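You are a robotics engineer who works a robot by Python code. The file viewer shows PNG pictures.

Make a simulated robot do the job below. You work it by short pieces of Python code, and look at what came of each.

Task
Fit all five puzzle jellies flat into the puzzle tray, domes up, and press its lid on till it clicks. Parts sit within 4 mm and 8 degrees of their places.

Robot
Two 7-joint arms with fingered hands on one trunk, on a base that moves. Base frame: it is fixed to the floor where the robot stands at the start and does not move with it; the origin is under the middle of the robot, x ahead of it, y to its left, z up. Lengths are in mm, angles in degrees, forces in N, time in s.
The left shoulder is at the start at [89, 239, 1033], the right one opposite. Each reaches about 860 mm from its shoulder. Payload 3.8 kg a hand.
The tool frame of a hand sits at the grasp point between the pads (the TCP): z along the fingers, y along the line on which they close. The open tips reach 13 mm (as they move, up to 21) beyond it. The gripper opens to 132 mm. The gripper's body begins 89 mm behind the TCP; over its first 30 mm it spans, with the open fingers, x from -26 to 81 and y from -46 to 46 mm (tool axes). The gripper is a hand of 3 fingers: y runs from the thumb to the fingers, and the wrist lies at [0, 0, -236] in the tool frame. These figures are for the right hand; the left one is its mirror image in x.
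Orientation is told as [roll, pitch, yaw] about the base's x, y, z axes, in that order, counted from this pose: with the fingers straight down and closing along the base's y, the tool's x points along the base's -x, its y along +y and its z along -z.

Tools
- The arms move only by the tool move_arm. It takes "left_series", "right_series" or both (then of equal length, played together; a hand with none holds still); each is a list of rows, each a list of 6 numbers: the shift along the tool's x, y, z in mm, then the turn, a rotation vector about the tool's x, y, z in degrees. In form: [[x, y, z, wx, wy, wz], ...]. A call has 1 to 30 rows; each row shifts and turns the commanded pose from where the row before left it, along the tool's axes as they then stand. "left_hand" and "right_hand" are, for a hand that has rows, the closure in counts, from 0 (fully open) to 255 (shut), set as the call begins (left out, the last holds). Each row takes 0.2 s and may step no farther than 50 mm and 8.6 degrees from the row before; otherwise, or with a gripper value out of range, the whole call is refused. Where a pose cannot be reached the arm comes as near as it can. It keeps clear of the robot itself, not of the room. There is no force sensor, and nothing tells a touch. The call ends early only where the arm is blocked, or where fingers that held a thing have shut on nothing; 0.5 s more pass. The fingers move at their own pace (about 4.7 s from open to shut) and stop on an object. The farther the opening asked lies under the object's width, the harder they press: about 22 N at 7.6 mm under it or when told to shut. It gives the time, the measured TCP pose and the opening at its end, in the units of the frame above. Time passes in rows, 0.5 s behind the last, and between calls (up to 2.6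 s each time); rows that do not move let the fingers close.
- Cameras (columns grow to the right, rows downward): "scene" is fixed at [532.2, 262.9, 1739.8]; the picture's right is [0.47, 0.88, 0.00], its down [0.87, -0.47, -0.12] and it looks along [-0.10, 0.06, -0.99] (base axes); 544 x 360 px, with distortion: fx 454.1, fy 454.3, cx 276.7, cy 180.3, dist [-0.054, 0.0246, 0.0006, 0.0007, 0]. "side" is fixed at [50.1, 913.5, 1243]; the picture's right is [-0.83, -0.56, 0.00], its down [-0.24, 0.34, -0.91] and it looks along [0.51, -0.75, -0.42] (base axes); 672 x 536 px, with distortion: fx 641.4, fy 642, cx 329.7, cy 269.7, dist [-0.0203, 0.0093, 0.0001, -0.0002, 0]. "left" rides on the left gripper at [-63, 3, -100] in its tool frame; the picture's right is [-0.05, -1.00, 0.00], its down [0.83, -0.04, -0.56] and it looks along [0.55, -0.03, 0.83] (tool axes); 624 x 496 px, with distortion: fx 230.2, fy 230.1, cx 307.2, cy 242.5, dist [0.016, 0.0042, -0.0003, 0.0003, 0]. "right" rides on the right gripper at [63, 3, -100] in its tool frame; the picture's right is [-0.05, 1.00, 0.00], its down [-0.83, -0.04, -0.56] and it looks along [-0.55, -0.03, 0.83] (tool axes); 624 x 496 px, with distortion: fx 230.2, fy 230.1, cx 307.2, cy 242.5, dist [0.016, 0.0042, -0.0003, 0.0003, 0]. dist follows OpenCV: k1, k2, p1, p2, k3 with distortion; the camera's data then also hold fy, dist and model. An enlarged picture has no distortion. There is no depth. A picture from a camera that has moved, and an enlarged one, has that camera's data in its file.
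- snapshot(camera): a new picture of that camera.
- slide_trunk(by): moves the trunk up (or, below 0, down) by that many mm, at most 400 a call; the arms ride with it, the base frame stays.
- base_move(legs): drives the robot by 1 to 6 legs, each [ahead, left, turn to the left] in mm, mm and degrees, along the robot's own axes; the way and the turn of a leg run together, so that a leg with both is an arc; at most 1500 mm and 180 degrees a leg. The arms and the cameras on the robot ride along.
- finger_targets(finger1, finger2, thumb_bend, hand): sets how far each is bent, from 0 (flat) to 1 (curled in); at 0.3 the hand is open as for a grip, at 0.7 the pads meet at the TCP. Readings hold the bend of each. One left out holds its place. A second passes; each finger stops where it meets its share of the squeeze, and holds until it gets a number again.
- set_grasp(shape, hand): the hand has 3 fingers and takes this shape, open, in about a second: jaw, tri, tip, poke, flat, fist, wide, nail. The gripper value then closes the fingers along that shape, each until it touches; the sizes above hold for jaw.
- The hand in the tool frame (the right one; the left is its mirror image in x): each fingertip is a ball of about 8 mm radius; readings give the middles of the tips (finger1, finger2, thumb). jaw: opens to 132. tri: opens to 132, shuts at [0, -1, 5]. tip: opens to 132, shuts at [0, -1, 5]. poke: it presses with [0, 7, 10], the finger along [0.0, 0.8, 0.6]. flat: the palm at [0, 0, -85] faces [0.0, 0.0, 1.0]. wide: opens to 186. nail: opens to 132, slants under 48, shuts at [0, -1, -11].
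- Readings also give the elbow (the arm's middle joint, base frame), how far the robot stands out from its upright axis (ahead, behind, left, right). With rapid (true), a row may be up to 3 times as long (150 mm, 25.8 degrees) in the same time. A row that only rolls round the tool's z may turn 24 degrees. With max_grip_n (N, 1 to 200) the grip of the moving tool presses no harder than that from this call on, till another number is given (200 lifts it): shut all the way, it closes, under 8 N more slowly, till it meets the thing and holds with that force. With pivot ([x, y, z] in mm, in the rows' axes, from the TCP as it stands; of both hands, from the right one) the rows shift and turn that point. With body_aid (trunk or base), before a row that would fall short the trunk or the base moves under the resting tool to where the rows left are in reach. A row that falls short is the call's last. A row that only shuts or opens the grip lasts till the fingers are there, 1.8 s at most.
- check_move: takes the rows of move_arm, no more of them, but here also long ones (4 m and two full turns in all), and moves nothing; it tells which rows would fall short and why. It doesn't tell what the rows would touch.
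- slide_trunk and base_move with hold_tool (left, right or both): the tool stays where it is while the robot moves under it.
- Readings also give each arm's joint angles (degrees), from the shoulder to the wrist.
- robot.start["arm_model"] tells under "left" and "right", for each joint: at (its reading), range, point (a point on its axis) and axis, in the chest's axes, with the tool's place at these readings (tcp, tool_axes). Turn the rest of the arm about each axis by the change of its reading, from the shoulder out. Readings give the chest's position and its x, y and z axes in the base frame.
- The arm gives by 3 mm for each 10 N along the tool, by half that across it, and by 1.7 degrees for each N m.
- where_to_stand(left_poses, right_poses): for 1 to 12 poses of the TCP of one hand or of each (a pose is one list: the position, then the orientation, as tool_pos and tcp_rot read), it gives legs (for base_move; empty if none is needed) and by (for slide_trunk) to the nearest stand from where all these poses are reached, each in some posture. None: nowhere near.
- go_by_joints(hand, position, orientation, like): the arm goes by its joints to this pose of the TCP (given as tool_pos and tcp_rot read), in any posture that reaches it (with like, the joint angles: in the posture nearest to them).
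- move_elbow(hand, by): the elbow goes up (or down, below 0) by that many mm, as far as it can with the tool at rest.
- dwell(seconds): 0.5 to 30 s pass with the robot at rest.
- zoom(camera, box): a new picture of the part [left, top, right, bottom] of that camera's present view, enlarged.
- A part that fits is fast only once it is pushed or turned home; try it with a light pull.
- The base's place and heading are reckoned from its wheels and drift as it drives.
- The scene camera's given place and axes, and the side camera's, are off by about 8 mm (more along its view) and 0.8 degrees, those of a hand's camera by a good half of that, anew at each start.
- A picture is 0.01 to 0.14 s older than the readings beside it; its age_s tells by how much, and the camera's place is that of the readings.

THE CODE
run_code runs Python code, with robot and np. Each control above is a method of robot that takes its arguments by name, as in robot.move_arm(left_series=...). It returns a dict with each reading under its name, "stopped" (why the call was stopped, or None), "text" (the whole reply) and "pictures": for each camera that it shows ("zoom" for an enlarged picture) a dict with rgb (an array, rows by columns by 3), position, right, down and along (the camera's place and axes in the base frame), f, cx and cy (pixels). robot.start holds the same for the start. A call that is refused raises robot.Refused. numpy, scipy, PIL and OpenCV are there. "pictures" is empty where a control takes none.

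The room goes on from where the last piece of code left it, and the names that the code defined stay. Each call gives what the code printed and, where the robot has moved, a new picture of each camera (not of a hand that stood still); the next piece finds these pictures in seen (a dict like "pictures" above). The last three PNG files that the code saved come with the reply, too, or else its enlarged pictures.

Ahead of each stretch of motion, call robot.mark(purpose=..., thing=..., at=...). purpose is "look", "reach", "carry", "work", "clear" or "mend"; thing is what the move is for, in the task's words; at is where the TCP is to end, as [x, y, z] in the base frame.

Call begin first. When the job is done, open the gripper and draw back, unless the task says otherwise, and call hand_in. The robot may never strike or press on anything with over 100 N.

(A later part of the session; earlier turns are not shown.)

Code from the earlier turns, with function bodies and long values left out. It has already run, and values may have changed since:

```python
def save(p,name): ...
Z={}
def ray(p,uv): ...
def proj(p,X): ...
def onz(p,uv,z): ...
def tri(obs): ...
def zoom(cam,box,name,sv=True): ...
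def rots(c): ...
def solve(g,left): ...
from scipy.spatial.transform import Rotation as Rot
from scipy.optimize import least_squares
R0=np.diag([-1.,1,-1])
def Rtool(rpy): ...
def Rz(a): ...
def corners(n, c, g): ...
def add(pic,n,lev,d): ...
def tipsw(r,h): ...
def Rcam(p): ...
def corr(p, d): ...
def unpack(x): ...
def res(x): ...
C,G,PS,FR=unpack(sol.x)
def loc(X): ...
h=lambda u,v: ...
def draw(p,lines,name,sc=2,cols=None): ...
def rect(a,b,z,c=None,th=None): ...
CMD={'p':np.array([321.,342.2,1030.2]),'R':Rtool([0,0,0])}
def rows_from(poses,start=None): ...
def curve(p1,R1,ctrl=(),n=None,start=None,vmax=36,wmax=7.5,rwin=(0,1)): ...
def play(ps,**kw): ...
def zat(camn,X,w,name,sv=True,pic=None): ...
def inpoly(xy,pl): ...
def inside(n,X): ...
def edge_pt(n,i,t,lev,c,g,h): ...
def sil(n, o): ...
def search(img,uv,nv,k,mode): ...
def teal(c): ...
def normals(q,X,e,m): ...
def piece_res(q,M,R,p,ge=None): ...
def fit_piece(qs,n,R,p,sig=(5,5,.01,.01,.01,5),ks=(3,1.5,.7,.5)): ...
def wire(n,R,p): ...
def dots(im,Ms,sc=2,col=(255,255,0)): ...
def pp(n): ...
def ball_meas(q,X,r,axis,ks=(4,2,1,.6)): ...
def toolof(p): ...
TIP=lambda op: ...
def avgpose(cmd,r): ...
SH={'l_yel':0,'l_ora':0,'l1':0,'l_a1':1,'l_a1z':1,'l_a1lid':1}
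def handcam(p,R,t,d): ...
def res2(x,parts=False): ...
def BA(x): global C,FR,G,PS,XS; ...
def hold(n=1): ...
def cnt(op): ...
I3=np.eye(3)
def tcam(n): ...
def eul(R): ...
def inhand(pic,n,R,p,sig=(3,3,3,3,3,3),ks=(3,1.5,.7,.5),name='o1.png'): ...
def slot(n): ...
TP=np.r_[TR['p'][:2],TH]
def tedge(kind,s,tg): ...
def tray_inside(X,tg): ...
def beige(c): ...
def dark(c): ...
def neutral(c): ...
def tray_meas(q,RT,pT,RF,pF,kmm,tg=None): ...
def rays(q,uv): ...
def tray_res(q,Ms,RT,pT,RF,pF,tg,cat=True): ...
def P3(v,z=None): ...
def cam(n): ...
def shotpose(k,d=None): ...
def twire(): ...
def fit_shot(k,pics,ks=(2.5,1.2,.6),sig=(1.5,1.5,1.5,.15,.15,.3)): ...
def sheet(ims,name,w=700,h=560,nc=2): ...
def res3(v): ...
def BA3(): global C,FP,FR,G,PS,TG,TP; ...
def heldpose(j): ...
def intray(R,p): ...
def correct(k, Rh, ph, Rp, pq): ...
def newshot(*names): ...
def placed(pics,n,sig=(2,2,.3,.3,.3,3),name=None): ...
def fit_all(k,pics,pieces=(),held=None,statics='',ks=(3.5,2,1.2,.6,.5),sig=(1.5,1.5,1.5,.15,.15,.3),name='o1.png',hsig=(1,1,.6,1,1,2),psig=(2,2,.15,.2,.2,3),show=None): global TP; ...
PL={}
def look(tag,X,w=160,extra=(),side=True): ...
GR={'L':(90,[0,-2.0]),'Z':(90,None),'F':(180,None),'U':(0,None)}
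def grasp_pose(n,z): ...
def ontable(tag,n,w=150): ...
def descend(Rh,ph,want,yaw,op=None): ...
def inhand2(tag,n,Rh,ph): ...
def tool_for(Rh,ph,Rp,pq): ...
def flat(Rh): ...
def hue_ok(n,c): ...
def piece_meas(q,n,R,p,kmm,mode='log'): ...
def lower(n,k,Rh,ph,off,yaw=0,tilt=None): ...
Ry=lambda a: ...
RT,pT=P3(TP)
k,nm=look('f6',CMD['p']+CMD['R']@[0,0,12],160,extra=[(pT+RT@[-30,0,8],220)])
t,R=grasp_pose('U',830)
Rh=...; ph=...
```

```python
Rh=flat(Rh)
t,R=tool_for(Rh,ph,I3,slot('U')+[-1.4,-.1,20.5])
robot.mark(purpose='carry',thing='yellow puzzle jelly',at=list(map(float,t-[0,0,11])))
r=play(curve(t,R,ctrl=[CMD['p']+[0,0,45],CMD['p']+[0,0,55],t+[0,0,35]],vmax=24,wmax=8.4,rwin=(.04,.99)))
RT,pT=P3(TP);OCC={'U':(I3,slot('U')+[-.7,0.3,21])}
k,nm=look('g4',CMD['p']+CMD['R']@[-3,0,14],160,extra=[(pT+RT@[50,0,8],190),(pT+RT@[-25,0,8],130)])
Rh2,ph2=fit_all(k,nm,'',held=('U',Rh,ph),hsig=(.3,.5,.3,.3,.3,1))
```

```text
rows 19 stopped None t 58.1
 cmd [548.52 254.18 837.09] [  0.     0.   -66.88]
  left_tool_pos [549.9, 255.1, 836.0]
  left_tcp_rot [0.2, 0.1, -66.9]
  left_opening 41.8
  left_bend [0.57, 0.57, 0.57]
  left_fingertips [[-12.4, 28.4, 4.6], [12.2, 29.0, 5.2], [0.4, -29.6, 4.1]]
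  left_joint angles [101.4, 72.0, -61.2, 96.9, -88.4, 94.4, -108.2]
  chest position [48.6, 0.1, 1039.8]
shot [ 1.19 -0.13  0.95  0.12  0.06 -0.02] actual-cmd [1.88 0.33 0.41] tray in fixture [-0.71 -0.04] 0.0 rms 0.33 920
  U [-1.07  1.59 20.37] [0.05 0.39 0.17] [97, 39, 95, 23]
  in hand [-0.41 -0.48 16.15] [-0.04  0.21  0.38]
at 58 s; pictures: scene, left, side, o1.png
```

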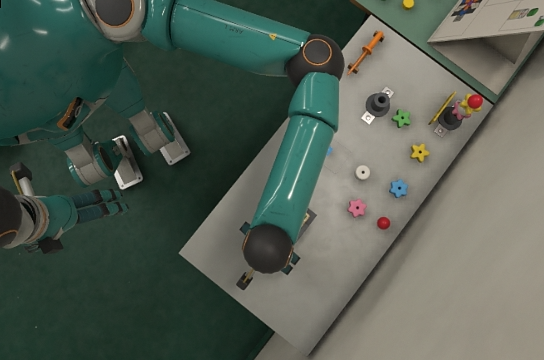

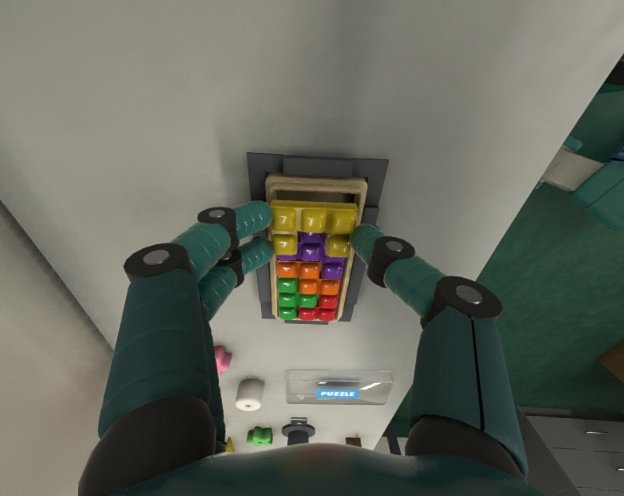

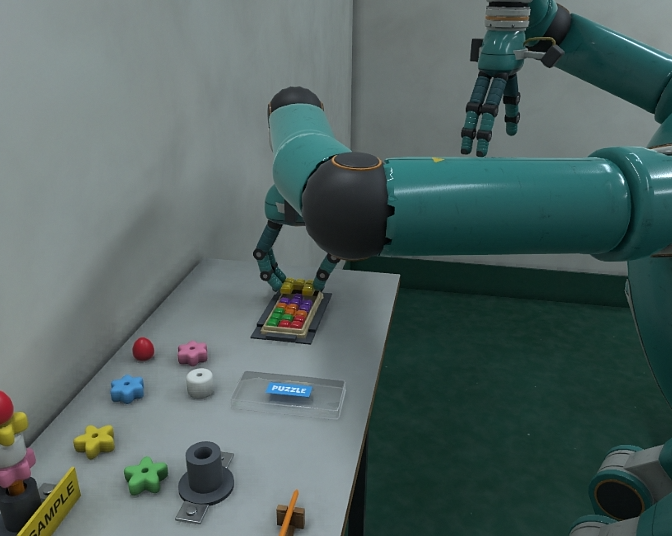

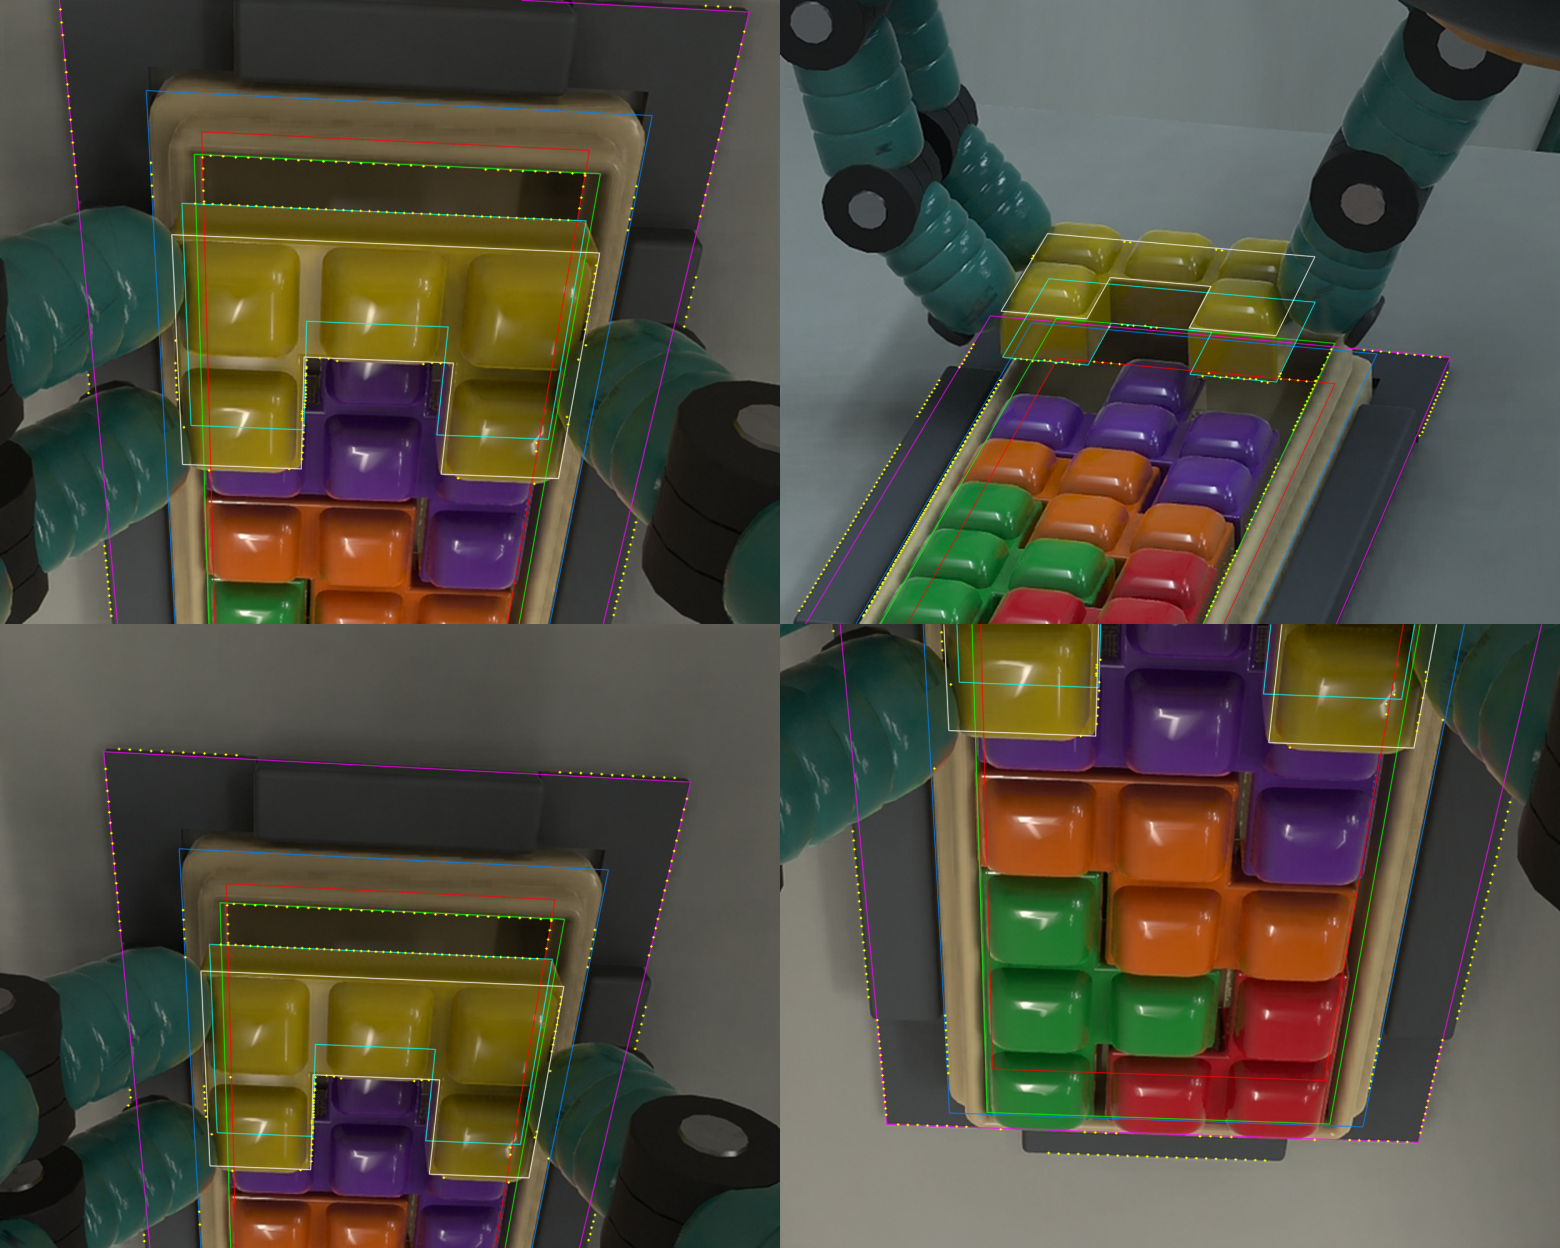

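```python
Rh,ph=Rh2,ph2
r=lower('U',k,Rh,ph,[-.7,.65,9.2])
OCC={'U':(I3,slot('U')+[-.7,.4,9.2])}
k,nm=look('g5',CMD['p']+CMD['R']@[0,0,12],160,extra=[(pT+RT@[45,0,8],200),(pT+RT@[-25,0,8],130)])
Rh2,ph2=fit_all(k,nm,'',held=('U',Rh,ph),hsig=(.1,.3,.1,.2,.2,.5),ks=(2,1.2,.6,.5),show=2)
```

```text
rows 4 stopped None t 59.4
 cmd [547.8  253.47 825.92] [  0.     0.   -67.05]
  left_tool_pos [548.5, 252.7, 825.2]
  left_tcp_rot [0.2, 0.1, -66.9]
  left_opening 41.8
  left_bend [0.57, 0.57, 0.57]
  left_fingertips [[-12.4, 28.4, 4.6], [12.2, 29.0, 5.2], [0.4, -29.6, 4.1]]
  left_joint angles [100.4, 71.7, -61.5, 97.3, -89.2, 93.2, -107.8]
  chest position [48.6, 0.1, 1039.8]
shot [ 1.46 -0.24  0.88  0.08  0.02  0.13] actual-cmd [ 1.81 -0.63  0.52] tray in fixture [-0.45 -0.04] 0.01 rms 0.51 664
  U [-0.17 -0.03  9.27] [-0.03  0.32 -0.16] [54, 6, 34, 0]
  in hand [-0.33 -0.72 16.2 ] [-0.15  0.19 -0.01]
at 59 s; pictures: scene, left, side, o1.png
```

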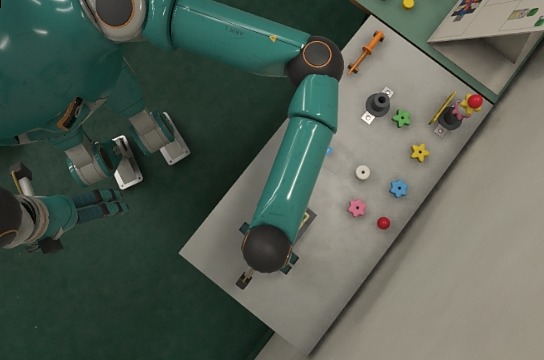

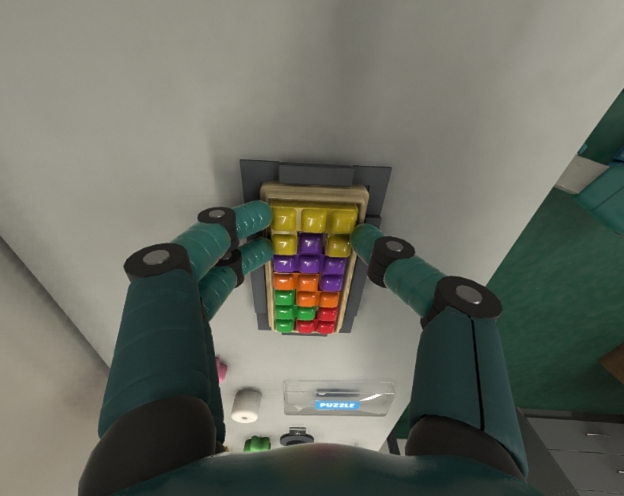

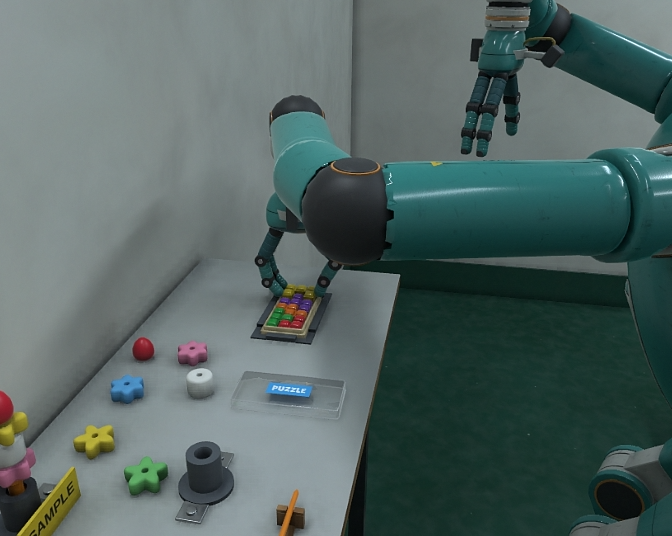

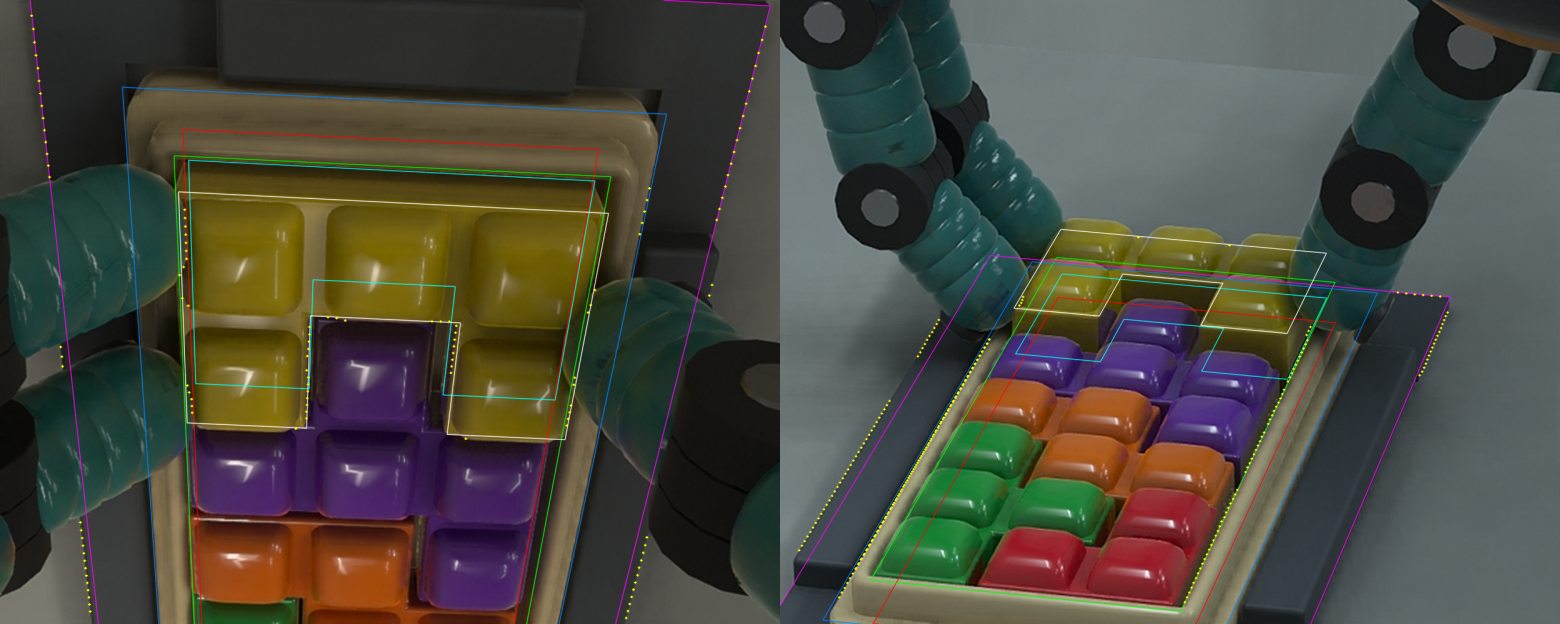

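```python
robot.mark(purpose='clear',thing='yellow puzzle jelly',at=list(map(float,CMD['p'])))
r=play(hold(1),left_hand=cnt(54))
OCC={};PL['U']=(I3,slot('U')+[-.2,0,3.8])
k,nm=look('g6',CMD['p']+CMD['R']@[10,0,12],170,extra=[(pT+RT@[45,0,8],200),(pT+RT@[-25,0,8],130)])
fit_all(k,nm,'U',ks=(2,1.2,.6,.5),show=2)
sheet([Z['l_g6']['rgb'],Z['d_g6']['rgb']],'o1.png',780,624)
draw(cam('l_g1lid'),[],'o2.png')
zoom('side',[226,362,296,418],'d_lidL',False);zoom('side',[286,370,356,426],'d_lidR',False);sheet([Z['d_lidL']['rgb'],Z['d_lidR']['rgb']],'o3.png',780,624)
```

```text
rows 1 stopped None t 60.4
 cmd [547.8  253.47 825.92] [  0.     0.   -67.05]
  left_tool_pos [548.5, 252.7, 825.2]
  left_tcp_rot [0.2, 0.1, -66.9]
  left_opening 52.7
  left_bend [0.54, 0.54, 0.54]
  left_fingertips [[-12.1, 34.9, 4.9], [11.8, 34.4, 7.0], [-0.2, -36.3, 3.6]]
  left_joint angles [100.3, 71.7, -61.5, 97.3, -89.2, 93.2, -107.8]
  chest position [48.6, 0.1, 1039.8]
shot [ 1.43 -0.29  0.9   0.08 -0.01  0.13] actual-cmd [ 1.79 -0.67  0.54] tray in fixture [-0.41 -0.02] 0.01 rms 0.32 775
  U [-1.    0.02  4.02] [-0.06 -0.    0.33] [34, 9, 36, 0]
at 60 s; pictures: scene, left, side, o1.png, o2.png, o3.png
```

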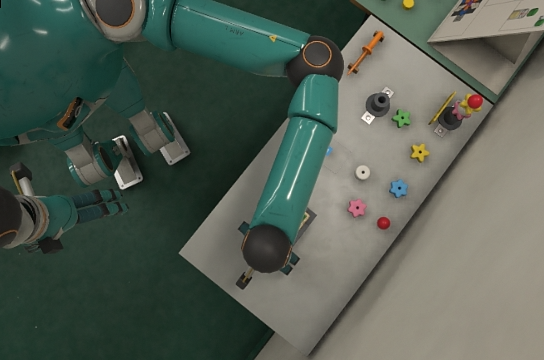

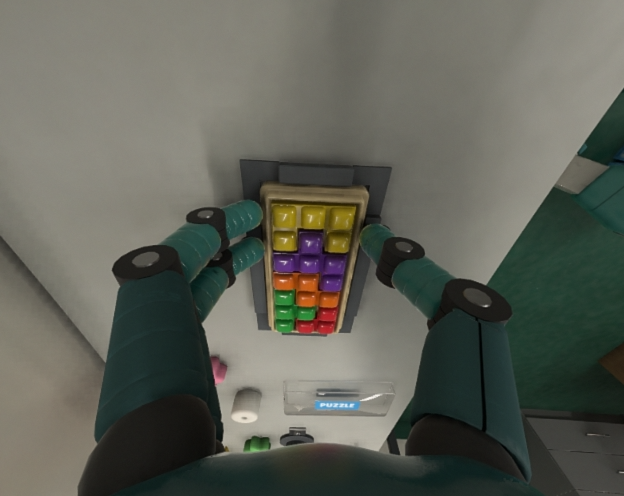

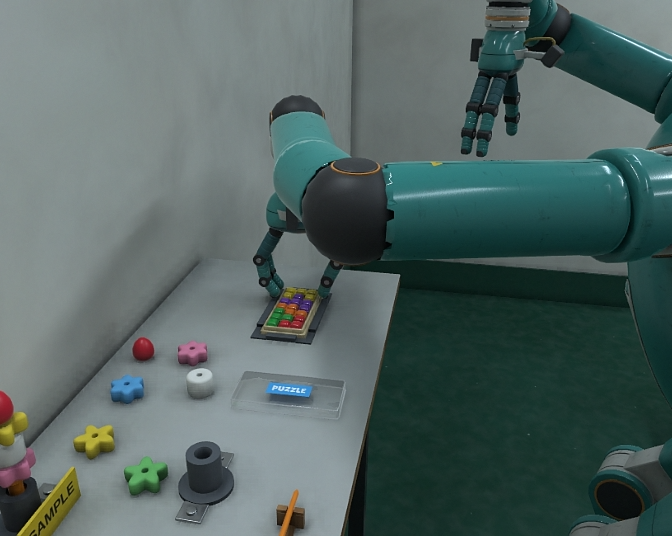

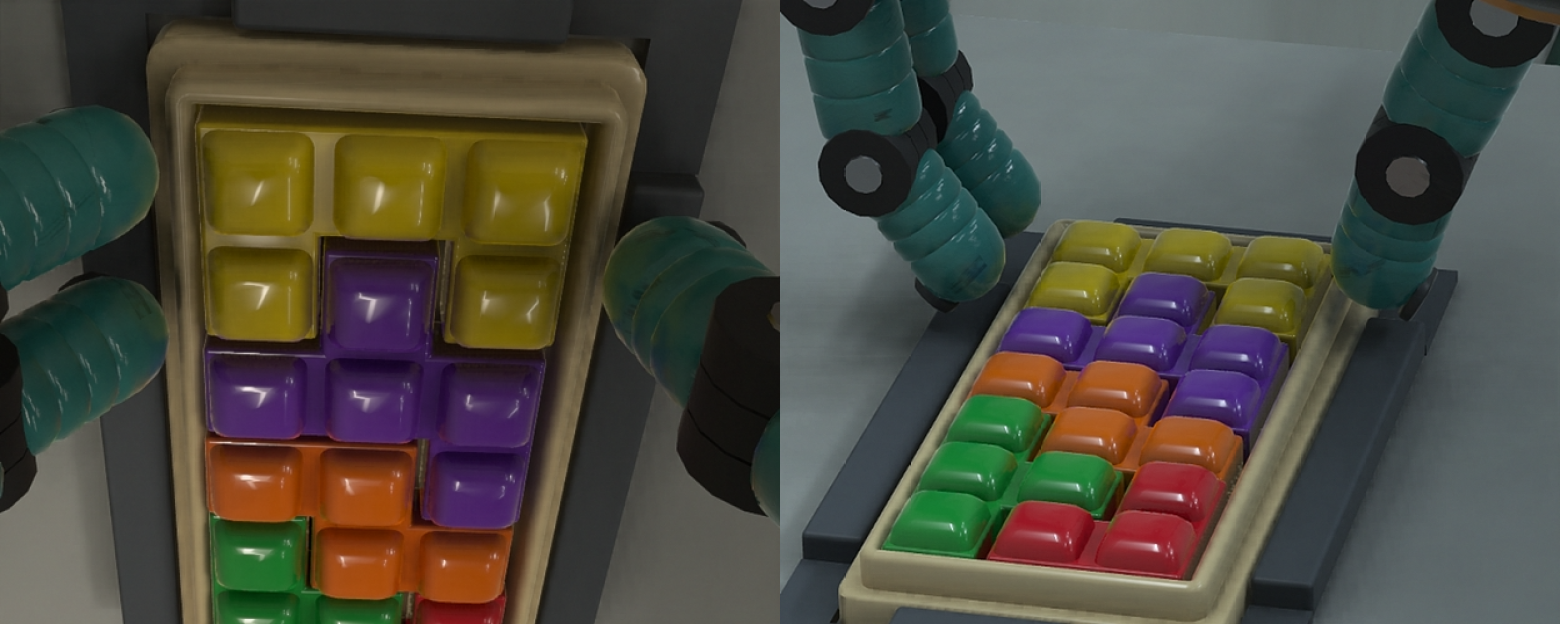

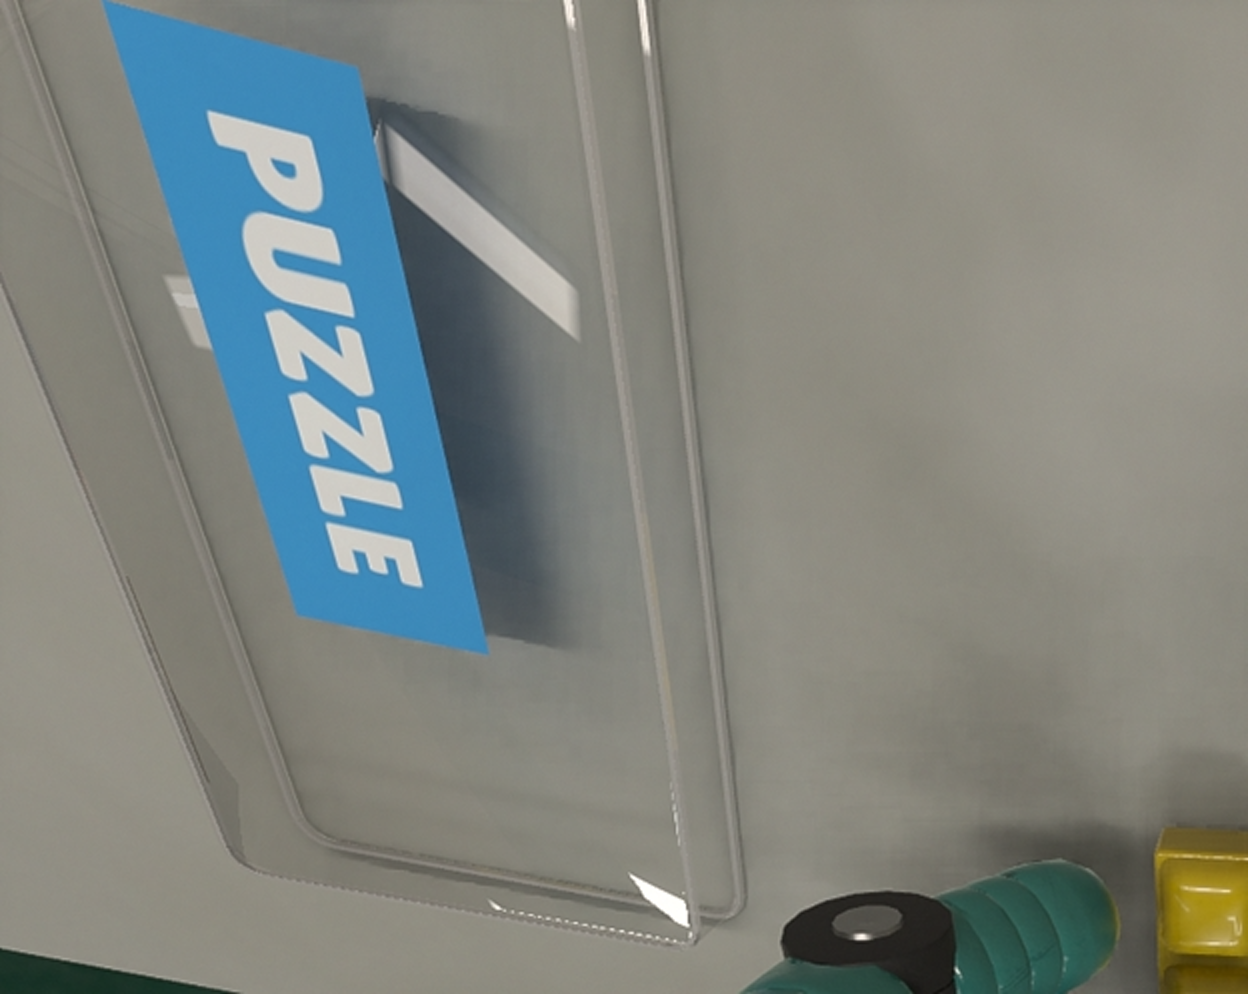

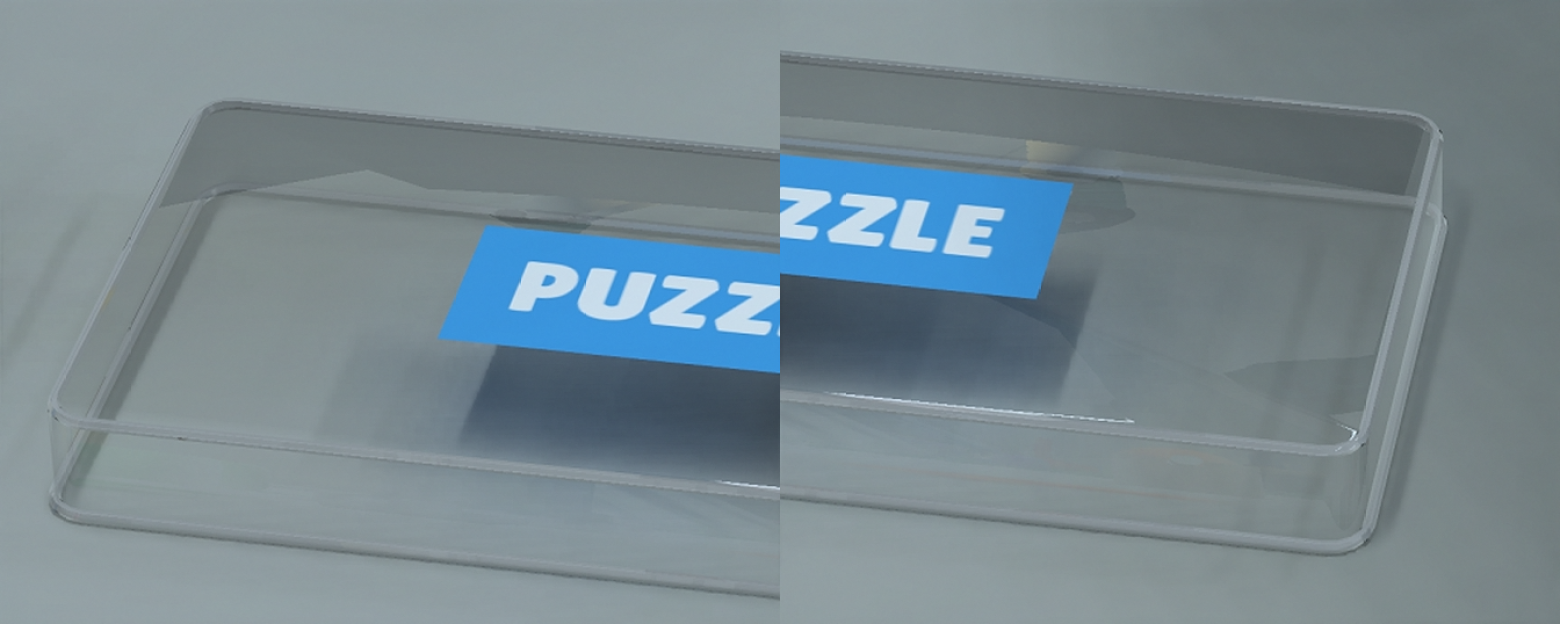

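```python
lc=np.mean([FR[k] for k in ('l0','l1','l2','l3')],0);a=FR['l2']+FR['l3']-FR['l0']-FR['l1'];lth=np.degrees(np.arctan2(a[1],a[0]));LA=np.linalg.norm(a)/4;LB=np.linalg.norm(FR['l0']+FR['l3']-FR['l1']-FR['l2'])/4;print(lc,lth,LA,LB)
t=np.r_[lc[:2]-[.8,0],832];R=Rtool([0,0,lth])
robot.mark(purpose='reach',thing='puzzle tray lid',at=[float(t[0]),float(t[1]),817.])
r=play(curve(t,R,ctrl=[CMD['p']+[0,0,45],CMD['p']+[0,0,55],t+[0,0,55],t+[0,0,25]],vmax=32,wmax=8.4,rwin=(.07,.98)),left_hand=cnt(69))
zat('left',lc+Rz(lth)@[15,0,0],330,'l_h1');k=newshot('l_h1')
def lidwire(R,p): return [np.array([[a,b,z],[-a,b,z],[-a,-b,z],[a,-b,z]])@R.T+p for a,b,z in ((LA,LB,12.1),(61.3,29.3,11.7),(62,30,0))]
draw(cam('l_h1'),lidwire(Rz(lth),lc-[0,0,12.1]),'o1.png')
zat('scene',pT+[0,0,10],110,'s_h1');
```

```text
[418.87 447.41 813.18] 25.059204876194748 25.040659648757824 9.794189786112435
rows 18 stopped None t 64.2
 cmd [418.07 447.41 832.  ] [ 0.    0.   25.06]
  left_tool_pos [420.0, 446.6, 832.8]
  left_tcp_rot [-0.2, 0.2, 25.2]
  left_opening 68.6
  left_bend [0.49, 0.49, 0.49]
  left_fingertips [[-12.0, 42.0, 5.0], [12.1, 42.5, 5.4], [-0.3, -44.0, 3.8]]
  left_joint angles [83.2, 112.7, -61.0, 113.2, -75.6, 76.4, -40.5]
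  chest position [48.6, 0.1, 1039.8]
at 64 s; pictures: scene, left, side, l_h1.png, o1.png, s_h1.png
```

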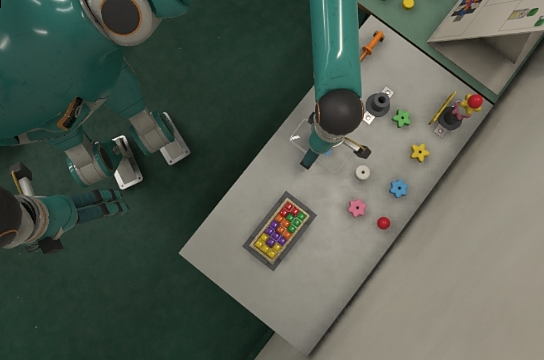

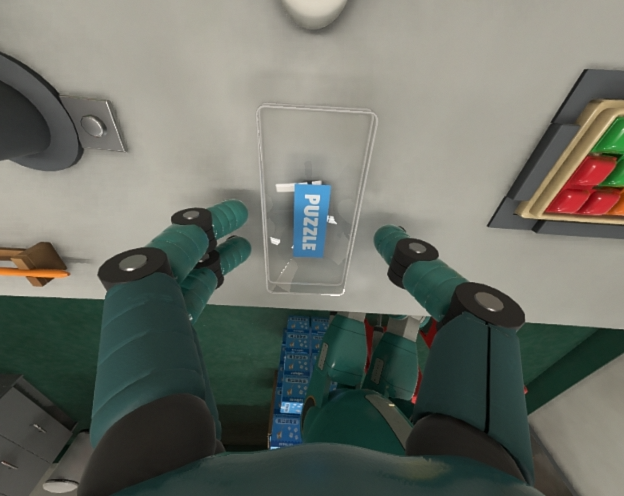

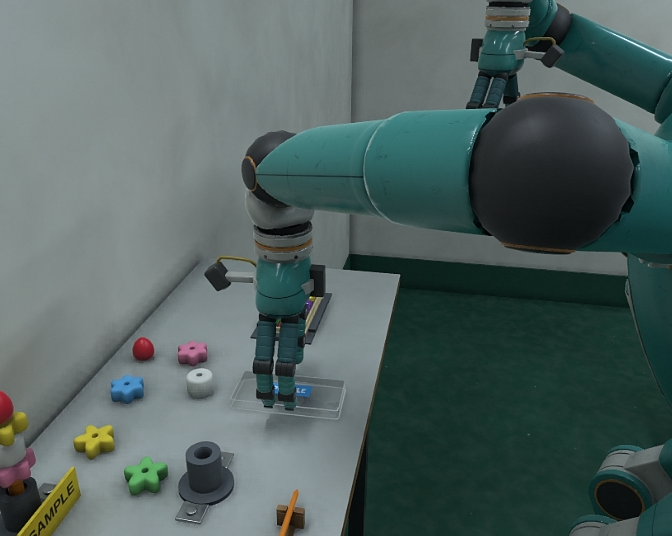

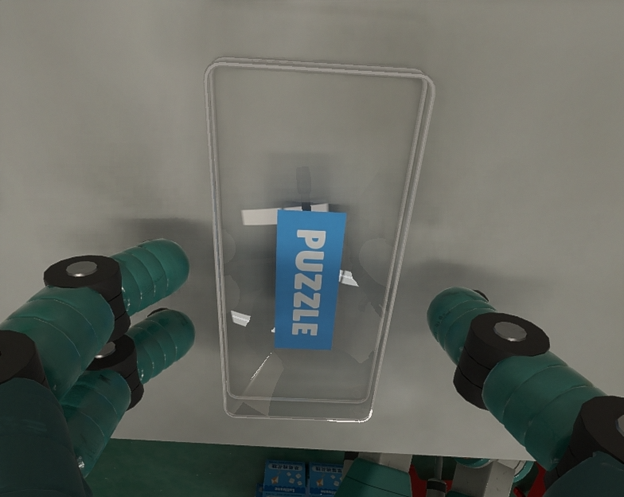

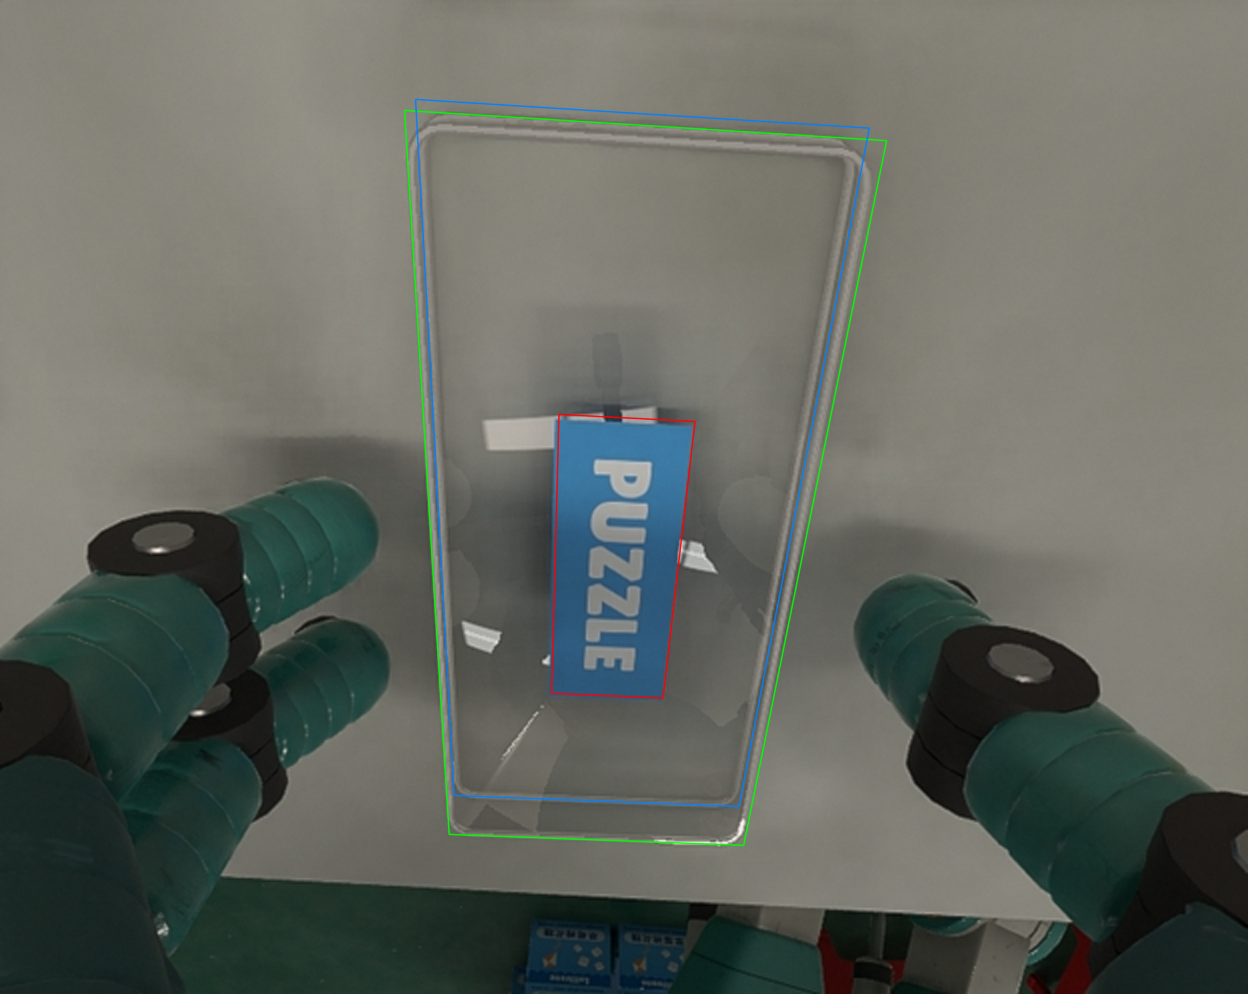

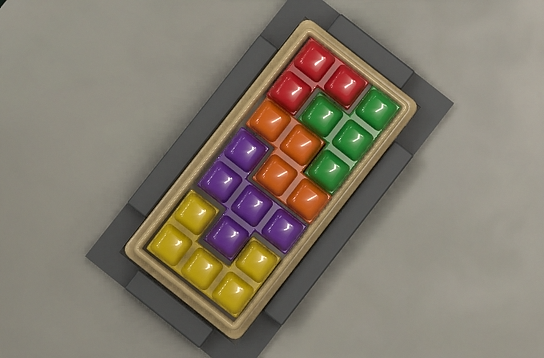

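```python
def blue(c):
    r,g,b=(c+2).T;return (b>1.6*r)&(b>1.15*g)&(g>1.3*r)
LH=12.1
def label_pts():
    X=[];E=[];Mn=[]
    for s in (1,-1):
        for t in np.arange(-LA+1.5,LA-1,1.): X.append([t,s*LB,LH]);E.append([1,0,0]);Mn.append([0,s,0])
        for t in np.arange(-LB+1.5,LB-1,.7): X.append([s*LA,t,LH]);E.append([0,1,0]);Mn.append([s,0,0])
    return np.array(X,float),np.array(E,float),np.array(Mn,float)
def fit_label(qs,R,p,sig=(3,3,3,.3,.3,3),ks=(3,1.5,.7,.5)):
    X,E,Mn=label_pts();x=np.zeros(6);pose=lambda x:(Rot.from_rotvec(x[3:],degrees=True).as_matrix()@R,p+x[:3])
    for kk in ks:
        Ra,pa=pose(x);Ms=[]
        for q in qs:
            uv,nv=normals(q,X@Ra.T+pa,E@Ra.T,Mn@Ra.T);scl=q['f']/((pa-q['position'])@q['along']);w,gr,ok,ci,co=search(q['rgb'],uv,nv,max(kk*scl,2.5),'chroma' if kk>1 else 'rgb');ok&=blue(ci)&~blue(co)&~teal(co);Ms.append(dict(X=X[ok],uv=w[ok],nv=nv[ok],scl=scl))
        def f(x):
            Ra,pa=pose(x);return np.r_[np.concatenate([((proj(q,M['X']@Ra.T+pa)-M['uv'])*M['nv']).sum(1)/M['scl'] for q,M in zip(qs,Ms) if len(M['X'])])/(.3*kk),x/sig]
        x=least_squares(f,x,loss='soft_l1').x
    print('label pts',[len(M['X']) for M in Ms],'rms',np.sqrt(np.mean(f(x)[:-6]**2))*.3*kk);return *pose(x),Ms
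zat('left',lc,110,'l_h1z',False);zat('left',lc+Rz(lth)@[55,0,-5],150,'l_h1a',False);zat('left',lc+Rz(lth)@[-55,0,-5],110,'l_h1b',False)
Rs,ts=shotpose(k);Rh,ph,Ms=fit_label([tcam('l_h1z')],Rs.T@Rz(lth),Rs.T@(lc-[0,0,LH]-ts),sig=(3,3,1,.15,.15,3));print(ph,eul(R0@Rh))
sheet([dots(draw(tcam('l_h1z'),lidwire(Rh,ph),None),Ms)]+[draw(tcam(n),lidwire(Rh,ph),None) for n in ('l_h1a','l_h1b','l_h1')],'o1.png',780,624)
```

```text
label pts [146] rms 0.03838962468899559
[-0.83  0.84 29.24] [ 0.08 -2.08  0.1 ]
at 64 s; pictures: o1.png
```

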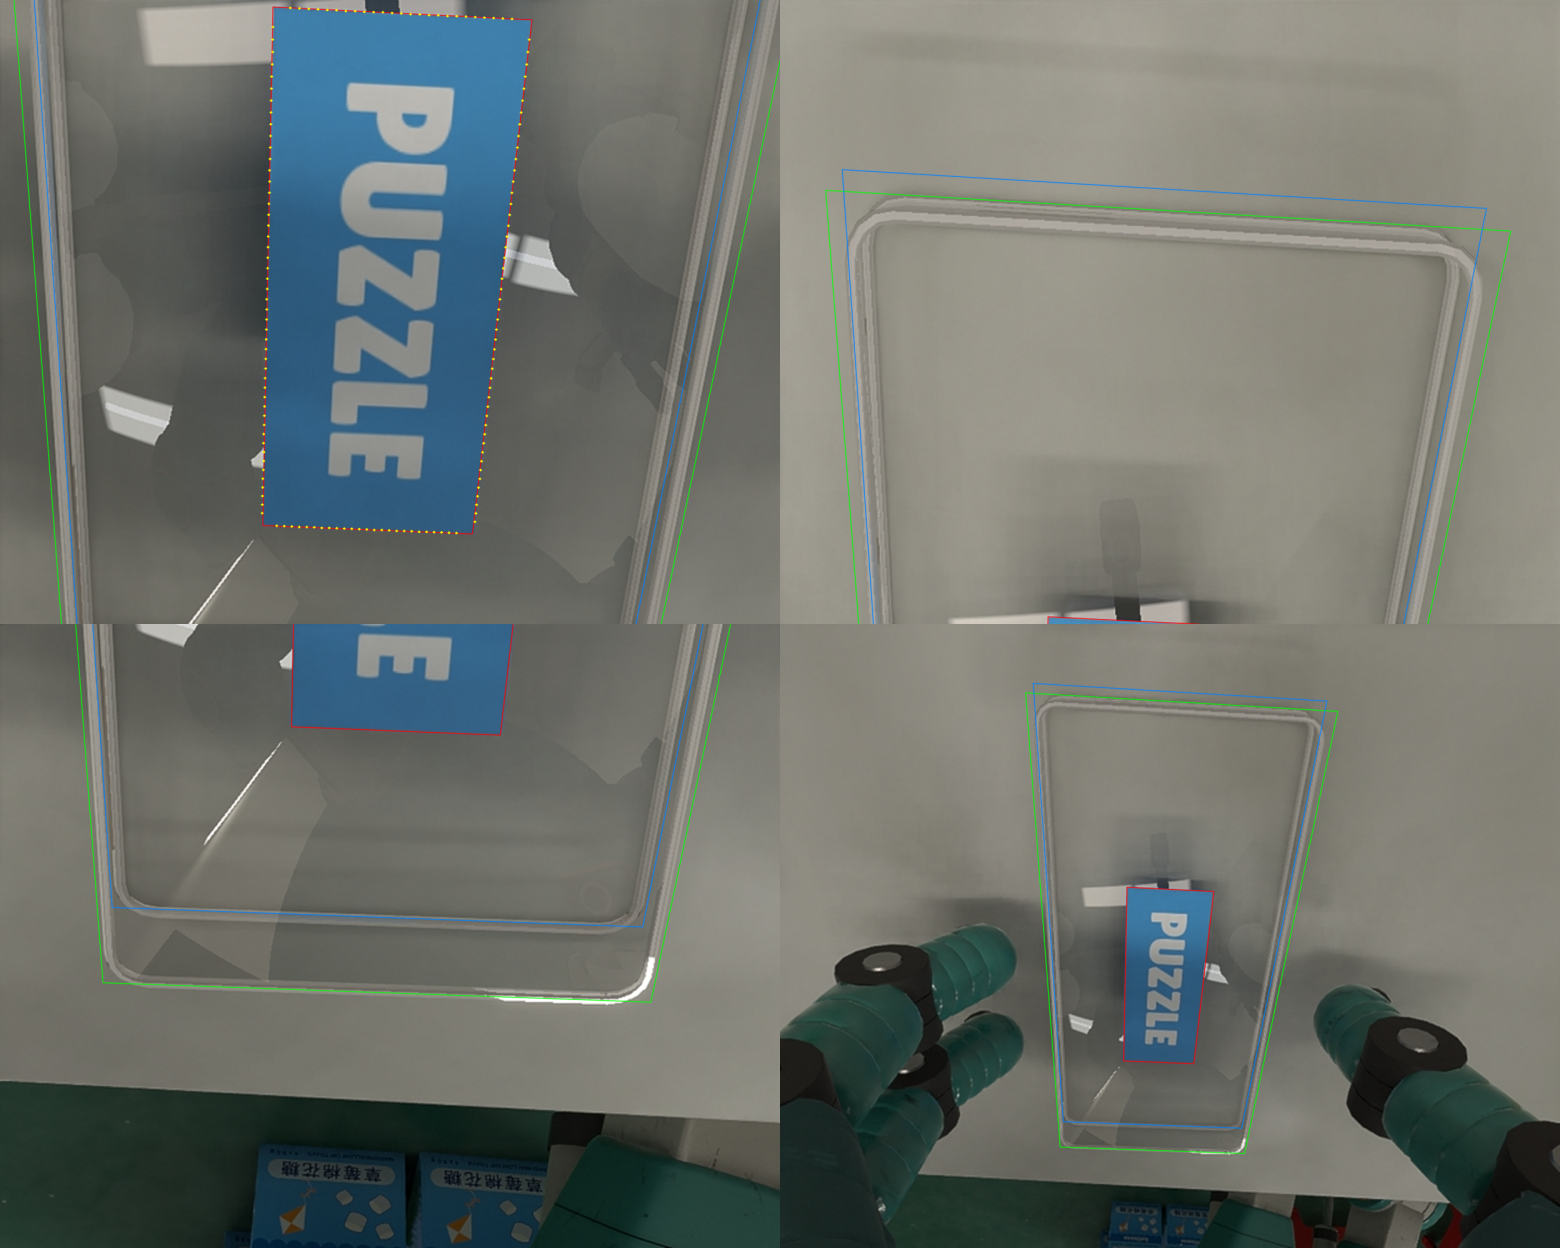

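```python
for LA,LB in ((25,9.9),(25,10.1),(24.8,9.92),(25,10.)):
    Rh,ph,Ms=fit_label([tcam('l_h1z')],Rs.T@Rz(lth),Rs.T@(lc-[0,0,LH]-ts),sig=(3,3,3,.15,3,3));print(LA,LB,ph,eul(R0@Rh))
LA,LB=24.9,9.96
Rh,ph,Ms=fit_label([tcam('l_h1z')],Rs.T@Rz(lth),Rs.T@(lc-[0,0,LH]-ts),sig=(3,3,3,.02,.02,3));print(LA,LB,ph,eul(R0@Rh),Rs.T@(lc-[0,0,LH]-ts))
def lidwire(R,p): return [np.array([[a,b,z],[-a,b,z],[-a,-b,z],[a,-b,z]])@R.T+p for a,b,z in ((LA,LB,12.1),(61,29,11.5),(61.7,29.7,.5))]
sheet([dots(draw(tcam('l_h1z'),lidwire(Rh,ph),None),Ms)]+[draw(tcam(n),lidwire(Rh,ph),None) for n in ('l_h1a','l_h1b','l_h1')],'o1.png',780,624)
```

```text
label pts [146] rms 0.019004912064980985
25 9.9 [-0.15  0.79 30.28] [ 0.1  -1.16  0.06]
label pts [148] rms 0.025195486487979757
25 10.1 [ 1.36  0.7  32.59] [ 0.12  0.73 -0.  ]
label pts [146] rms 0.01664063878895786
24.8 9.92 [ 0.06  0.79 30.45] [ 0.11 -0.23  0.03]
label pts [146] rms 0.015985566842386147
25 10.0 [ 0.6   0.75 31.43] [ 0.11 -0.23  0.02]
label pts [146] rms 0.020237224835379663
24.9 9.96 [ 0.4   0.76 31.04] [ 0.1  -0.1   0.02] [-0.08  0.49 31.32]
at 64 s; pictures: o1.png
```

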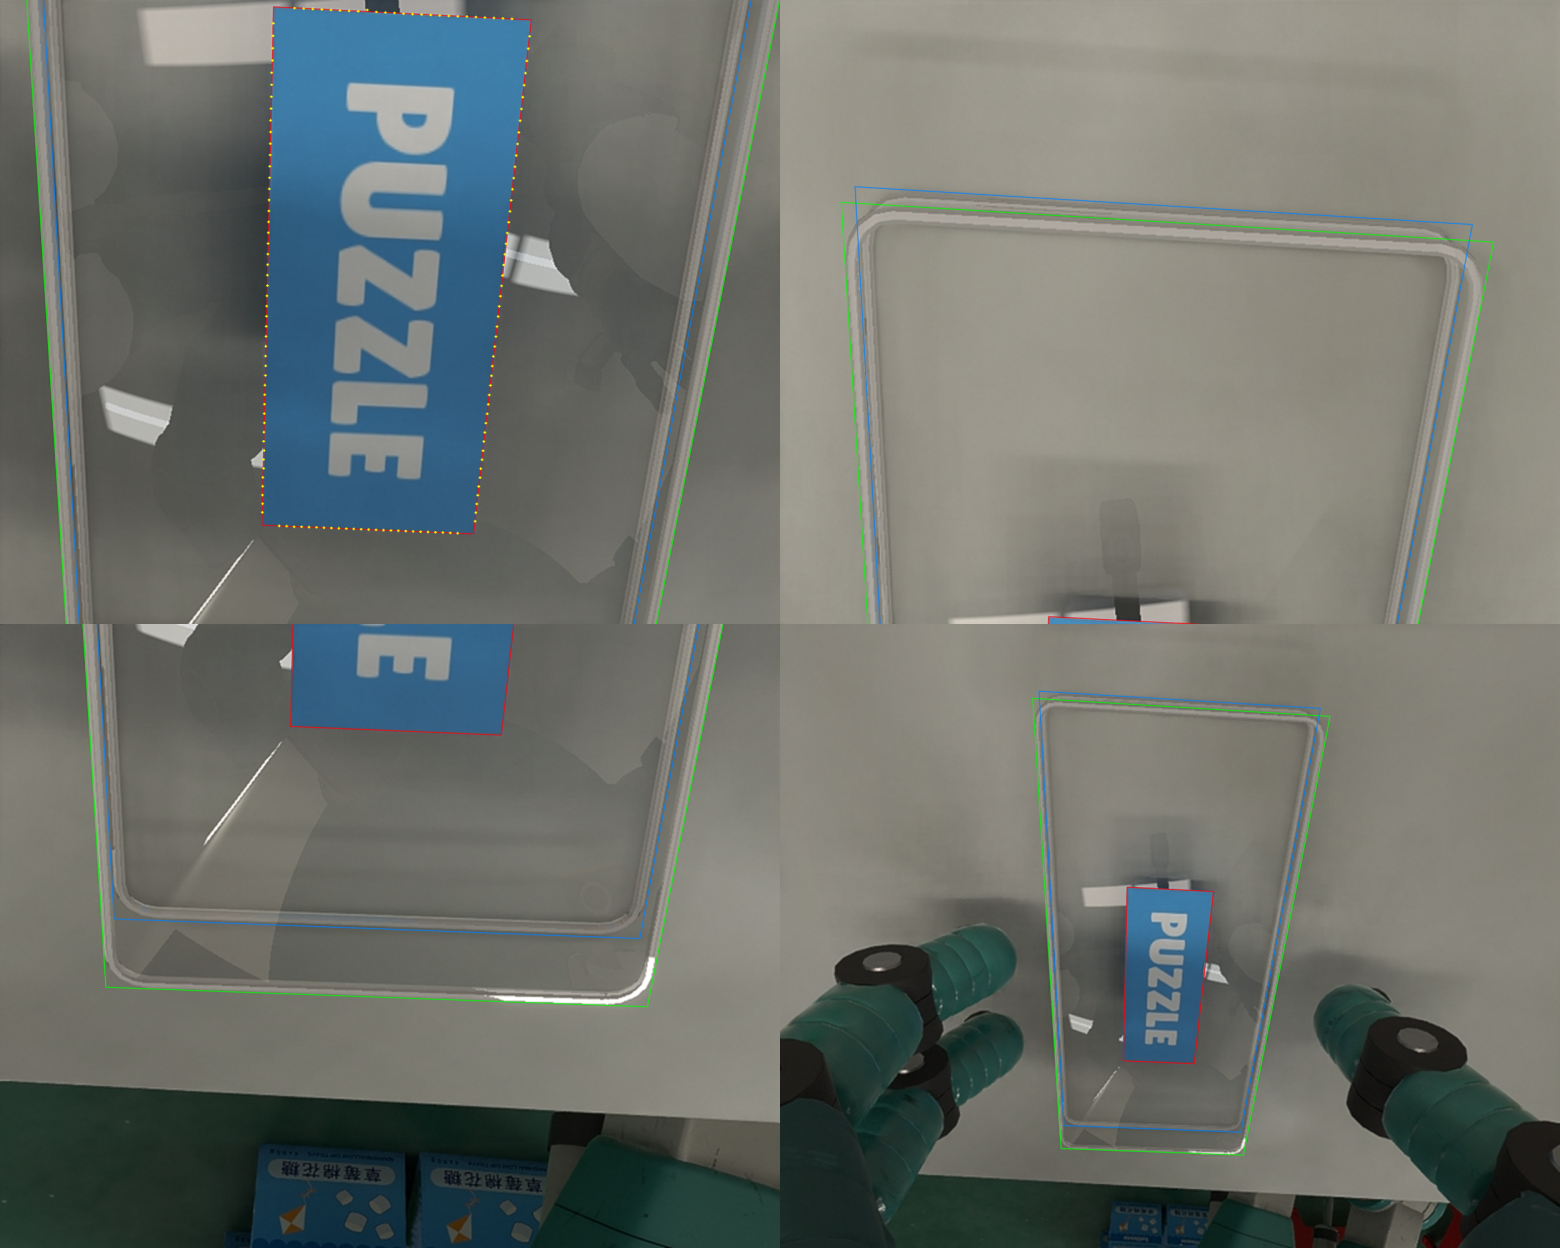

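```python
LA,LB=25,10.
def lidwire(R,p): return [np.array([[a,b,z],[-a,b,z],[-a,-b,z],[a,-b,z]])@R.T+p for a,b,z in ((LA,LB,12.1),(60.8,28.8,11.5),(61.2,29.2,.3))]
ph=np.array([.6,.75,31.4])
r=descend(Rh,ph,[0,-.2,16.2],0,66)
r=play(hold(1),left_hand=255,max_grip_n=10)
zat('left',lc,120,'l_h2',False)
Rh,ph,Ms=fit_label([tcam('l_h2')],R0,np.array([0,0,16.2]),sig=(3,3,3,.5,.5,3));print(ph,eul(R0@Rh))
zat('side',lc,130,'d_h2');
```

```text
rows 4 stopped None t 65.3
 cmd [417.12 448.01 816.8 ] [ 0.    0.   25.08]
  left_tool_pos [417.8, 447.1, 816.3]
  left_tcp_rot [-0.2, 0.2, 25.2]
  left_opening 65.5
  left_bend [0.5, 0.5, 0.5]
  left_fingertips [[-11.4, 40.4, 4.7], [11.6, 41.3, 6.1], [-0.8, -42.2, 4.0]]
  left_joint angles [81.7, 112.4, -62.1, 113.6, -76.7, 73.9, -40.4]
  chest position [48.6, 0.1, 1039.8]
rows 1 stopped None t 66.6
 cmd [417.12 448.01 816.8 ] [ 0.    0.   25.08]
  left_tool_pos [417.7, 447.1, 816.6]
  left_tcp_rot [-0.2, 0.2, 25.2]
  left_opening 53.5
  left_bend [0.54, 0.54, 0.54]
  left_fingertips [[-11.9, 35.6, 4.5], [12.3, 34.8, 5.0], [-0.2, -34.8, 3.7]]
  left_joint angles [81.7, 112.4, -62.1, 113.6, -76.7, 73.9, -40.4]
  chest position [48.6, 0.1, 1039.8]
label pts [146] rms 0.017988612060528222
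[-0.46  0.28 16.  ] [ 0.76 -0.17  0.1 ]
at 67 s; pictures: scene, left, side, d_h2.png
```

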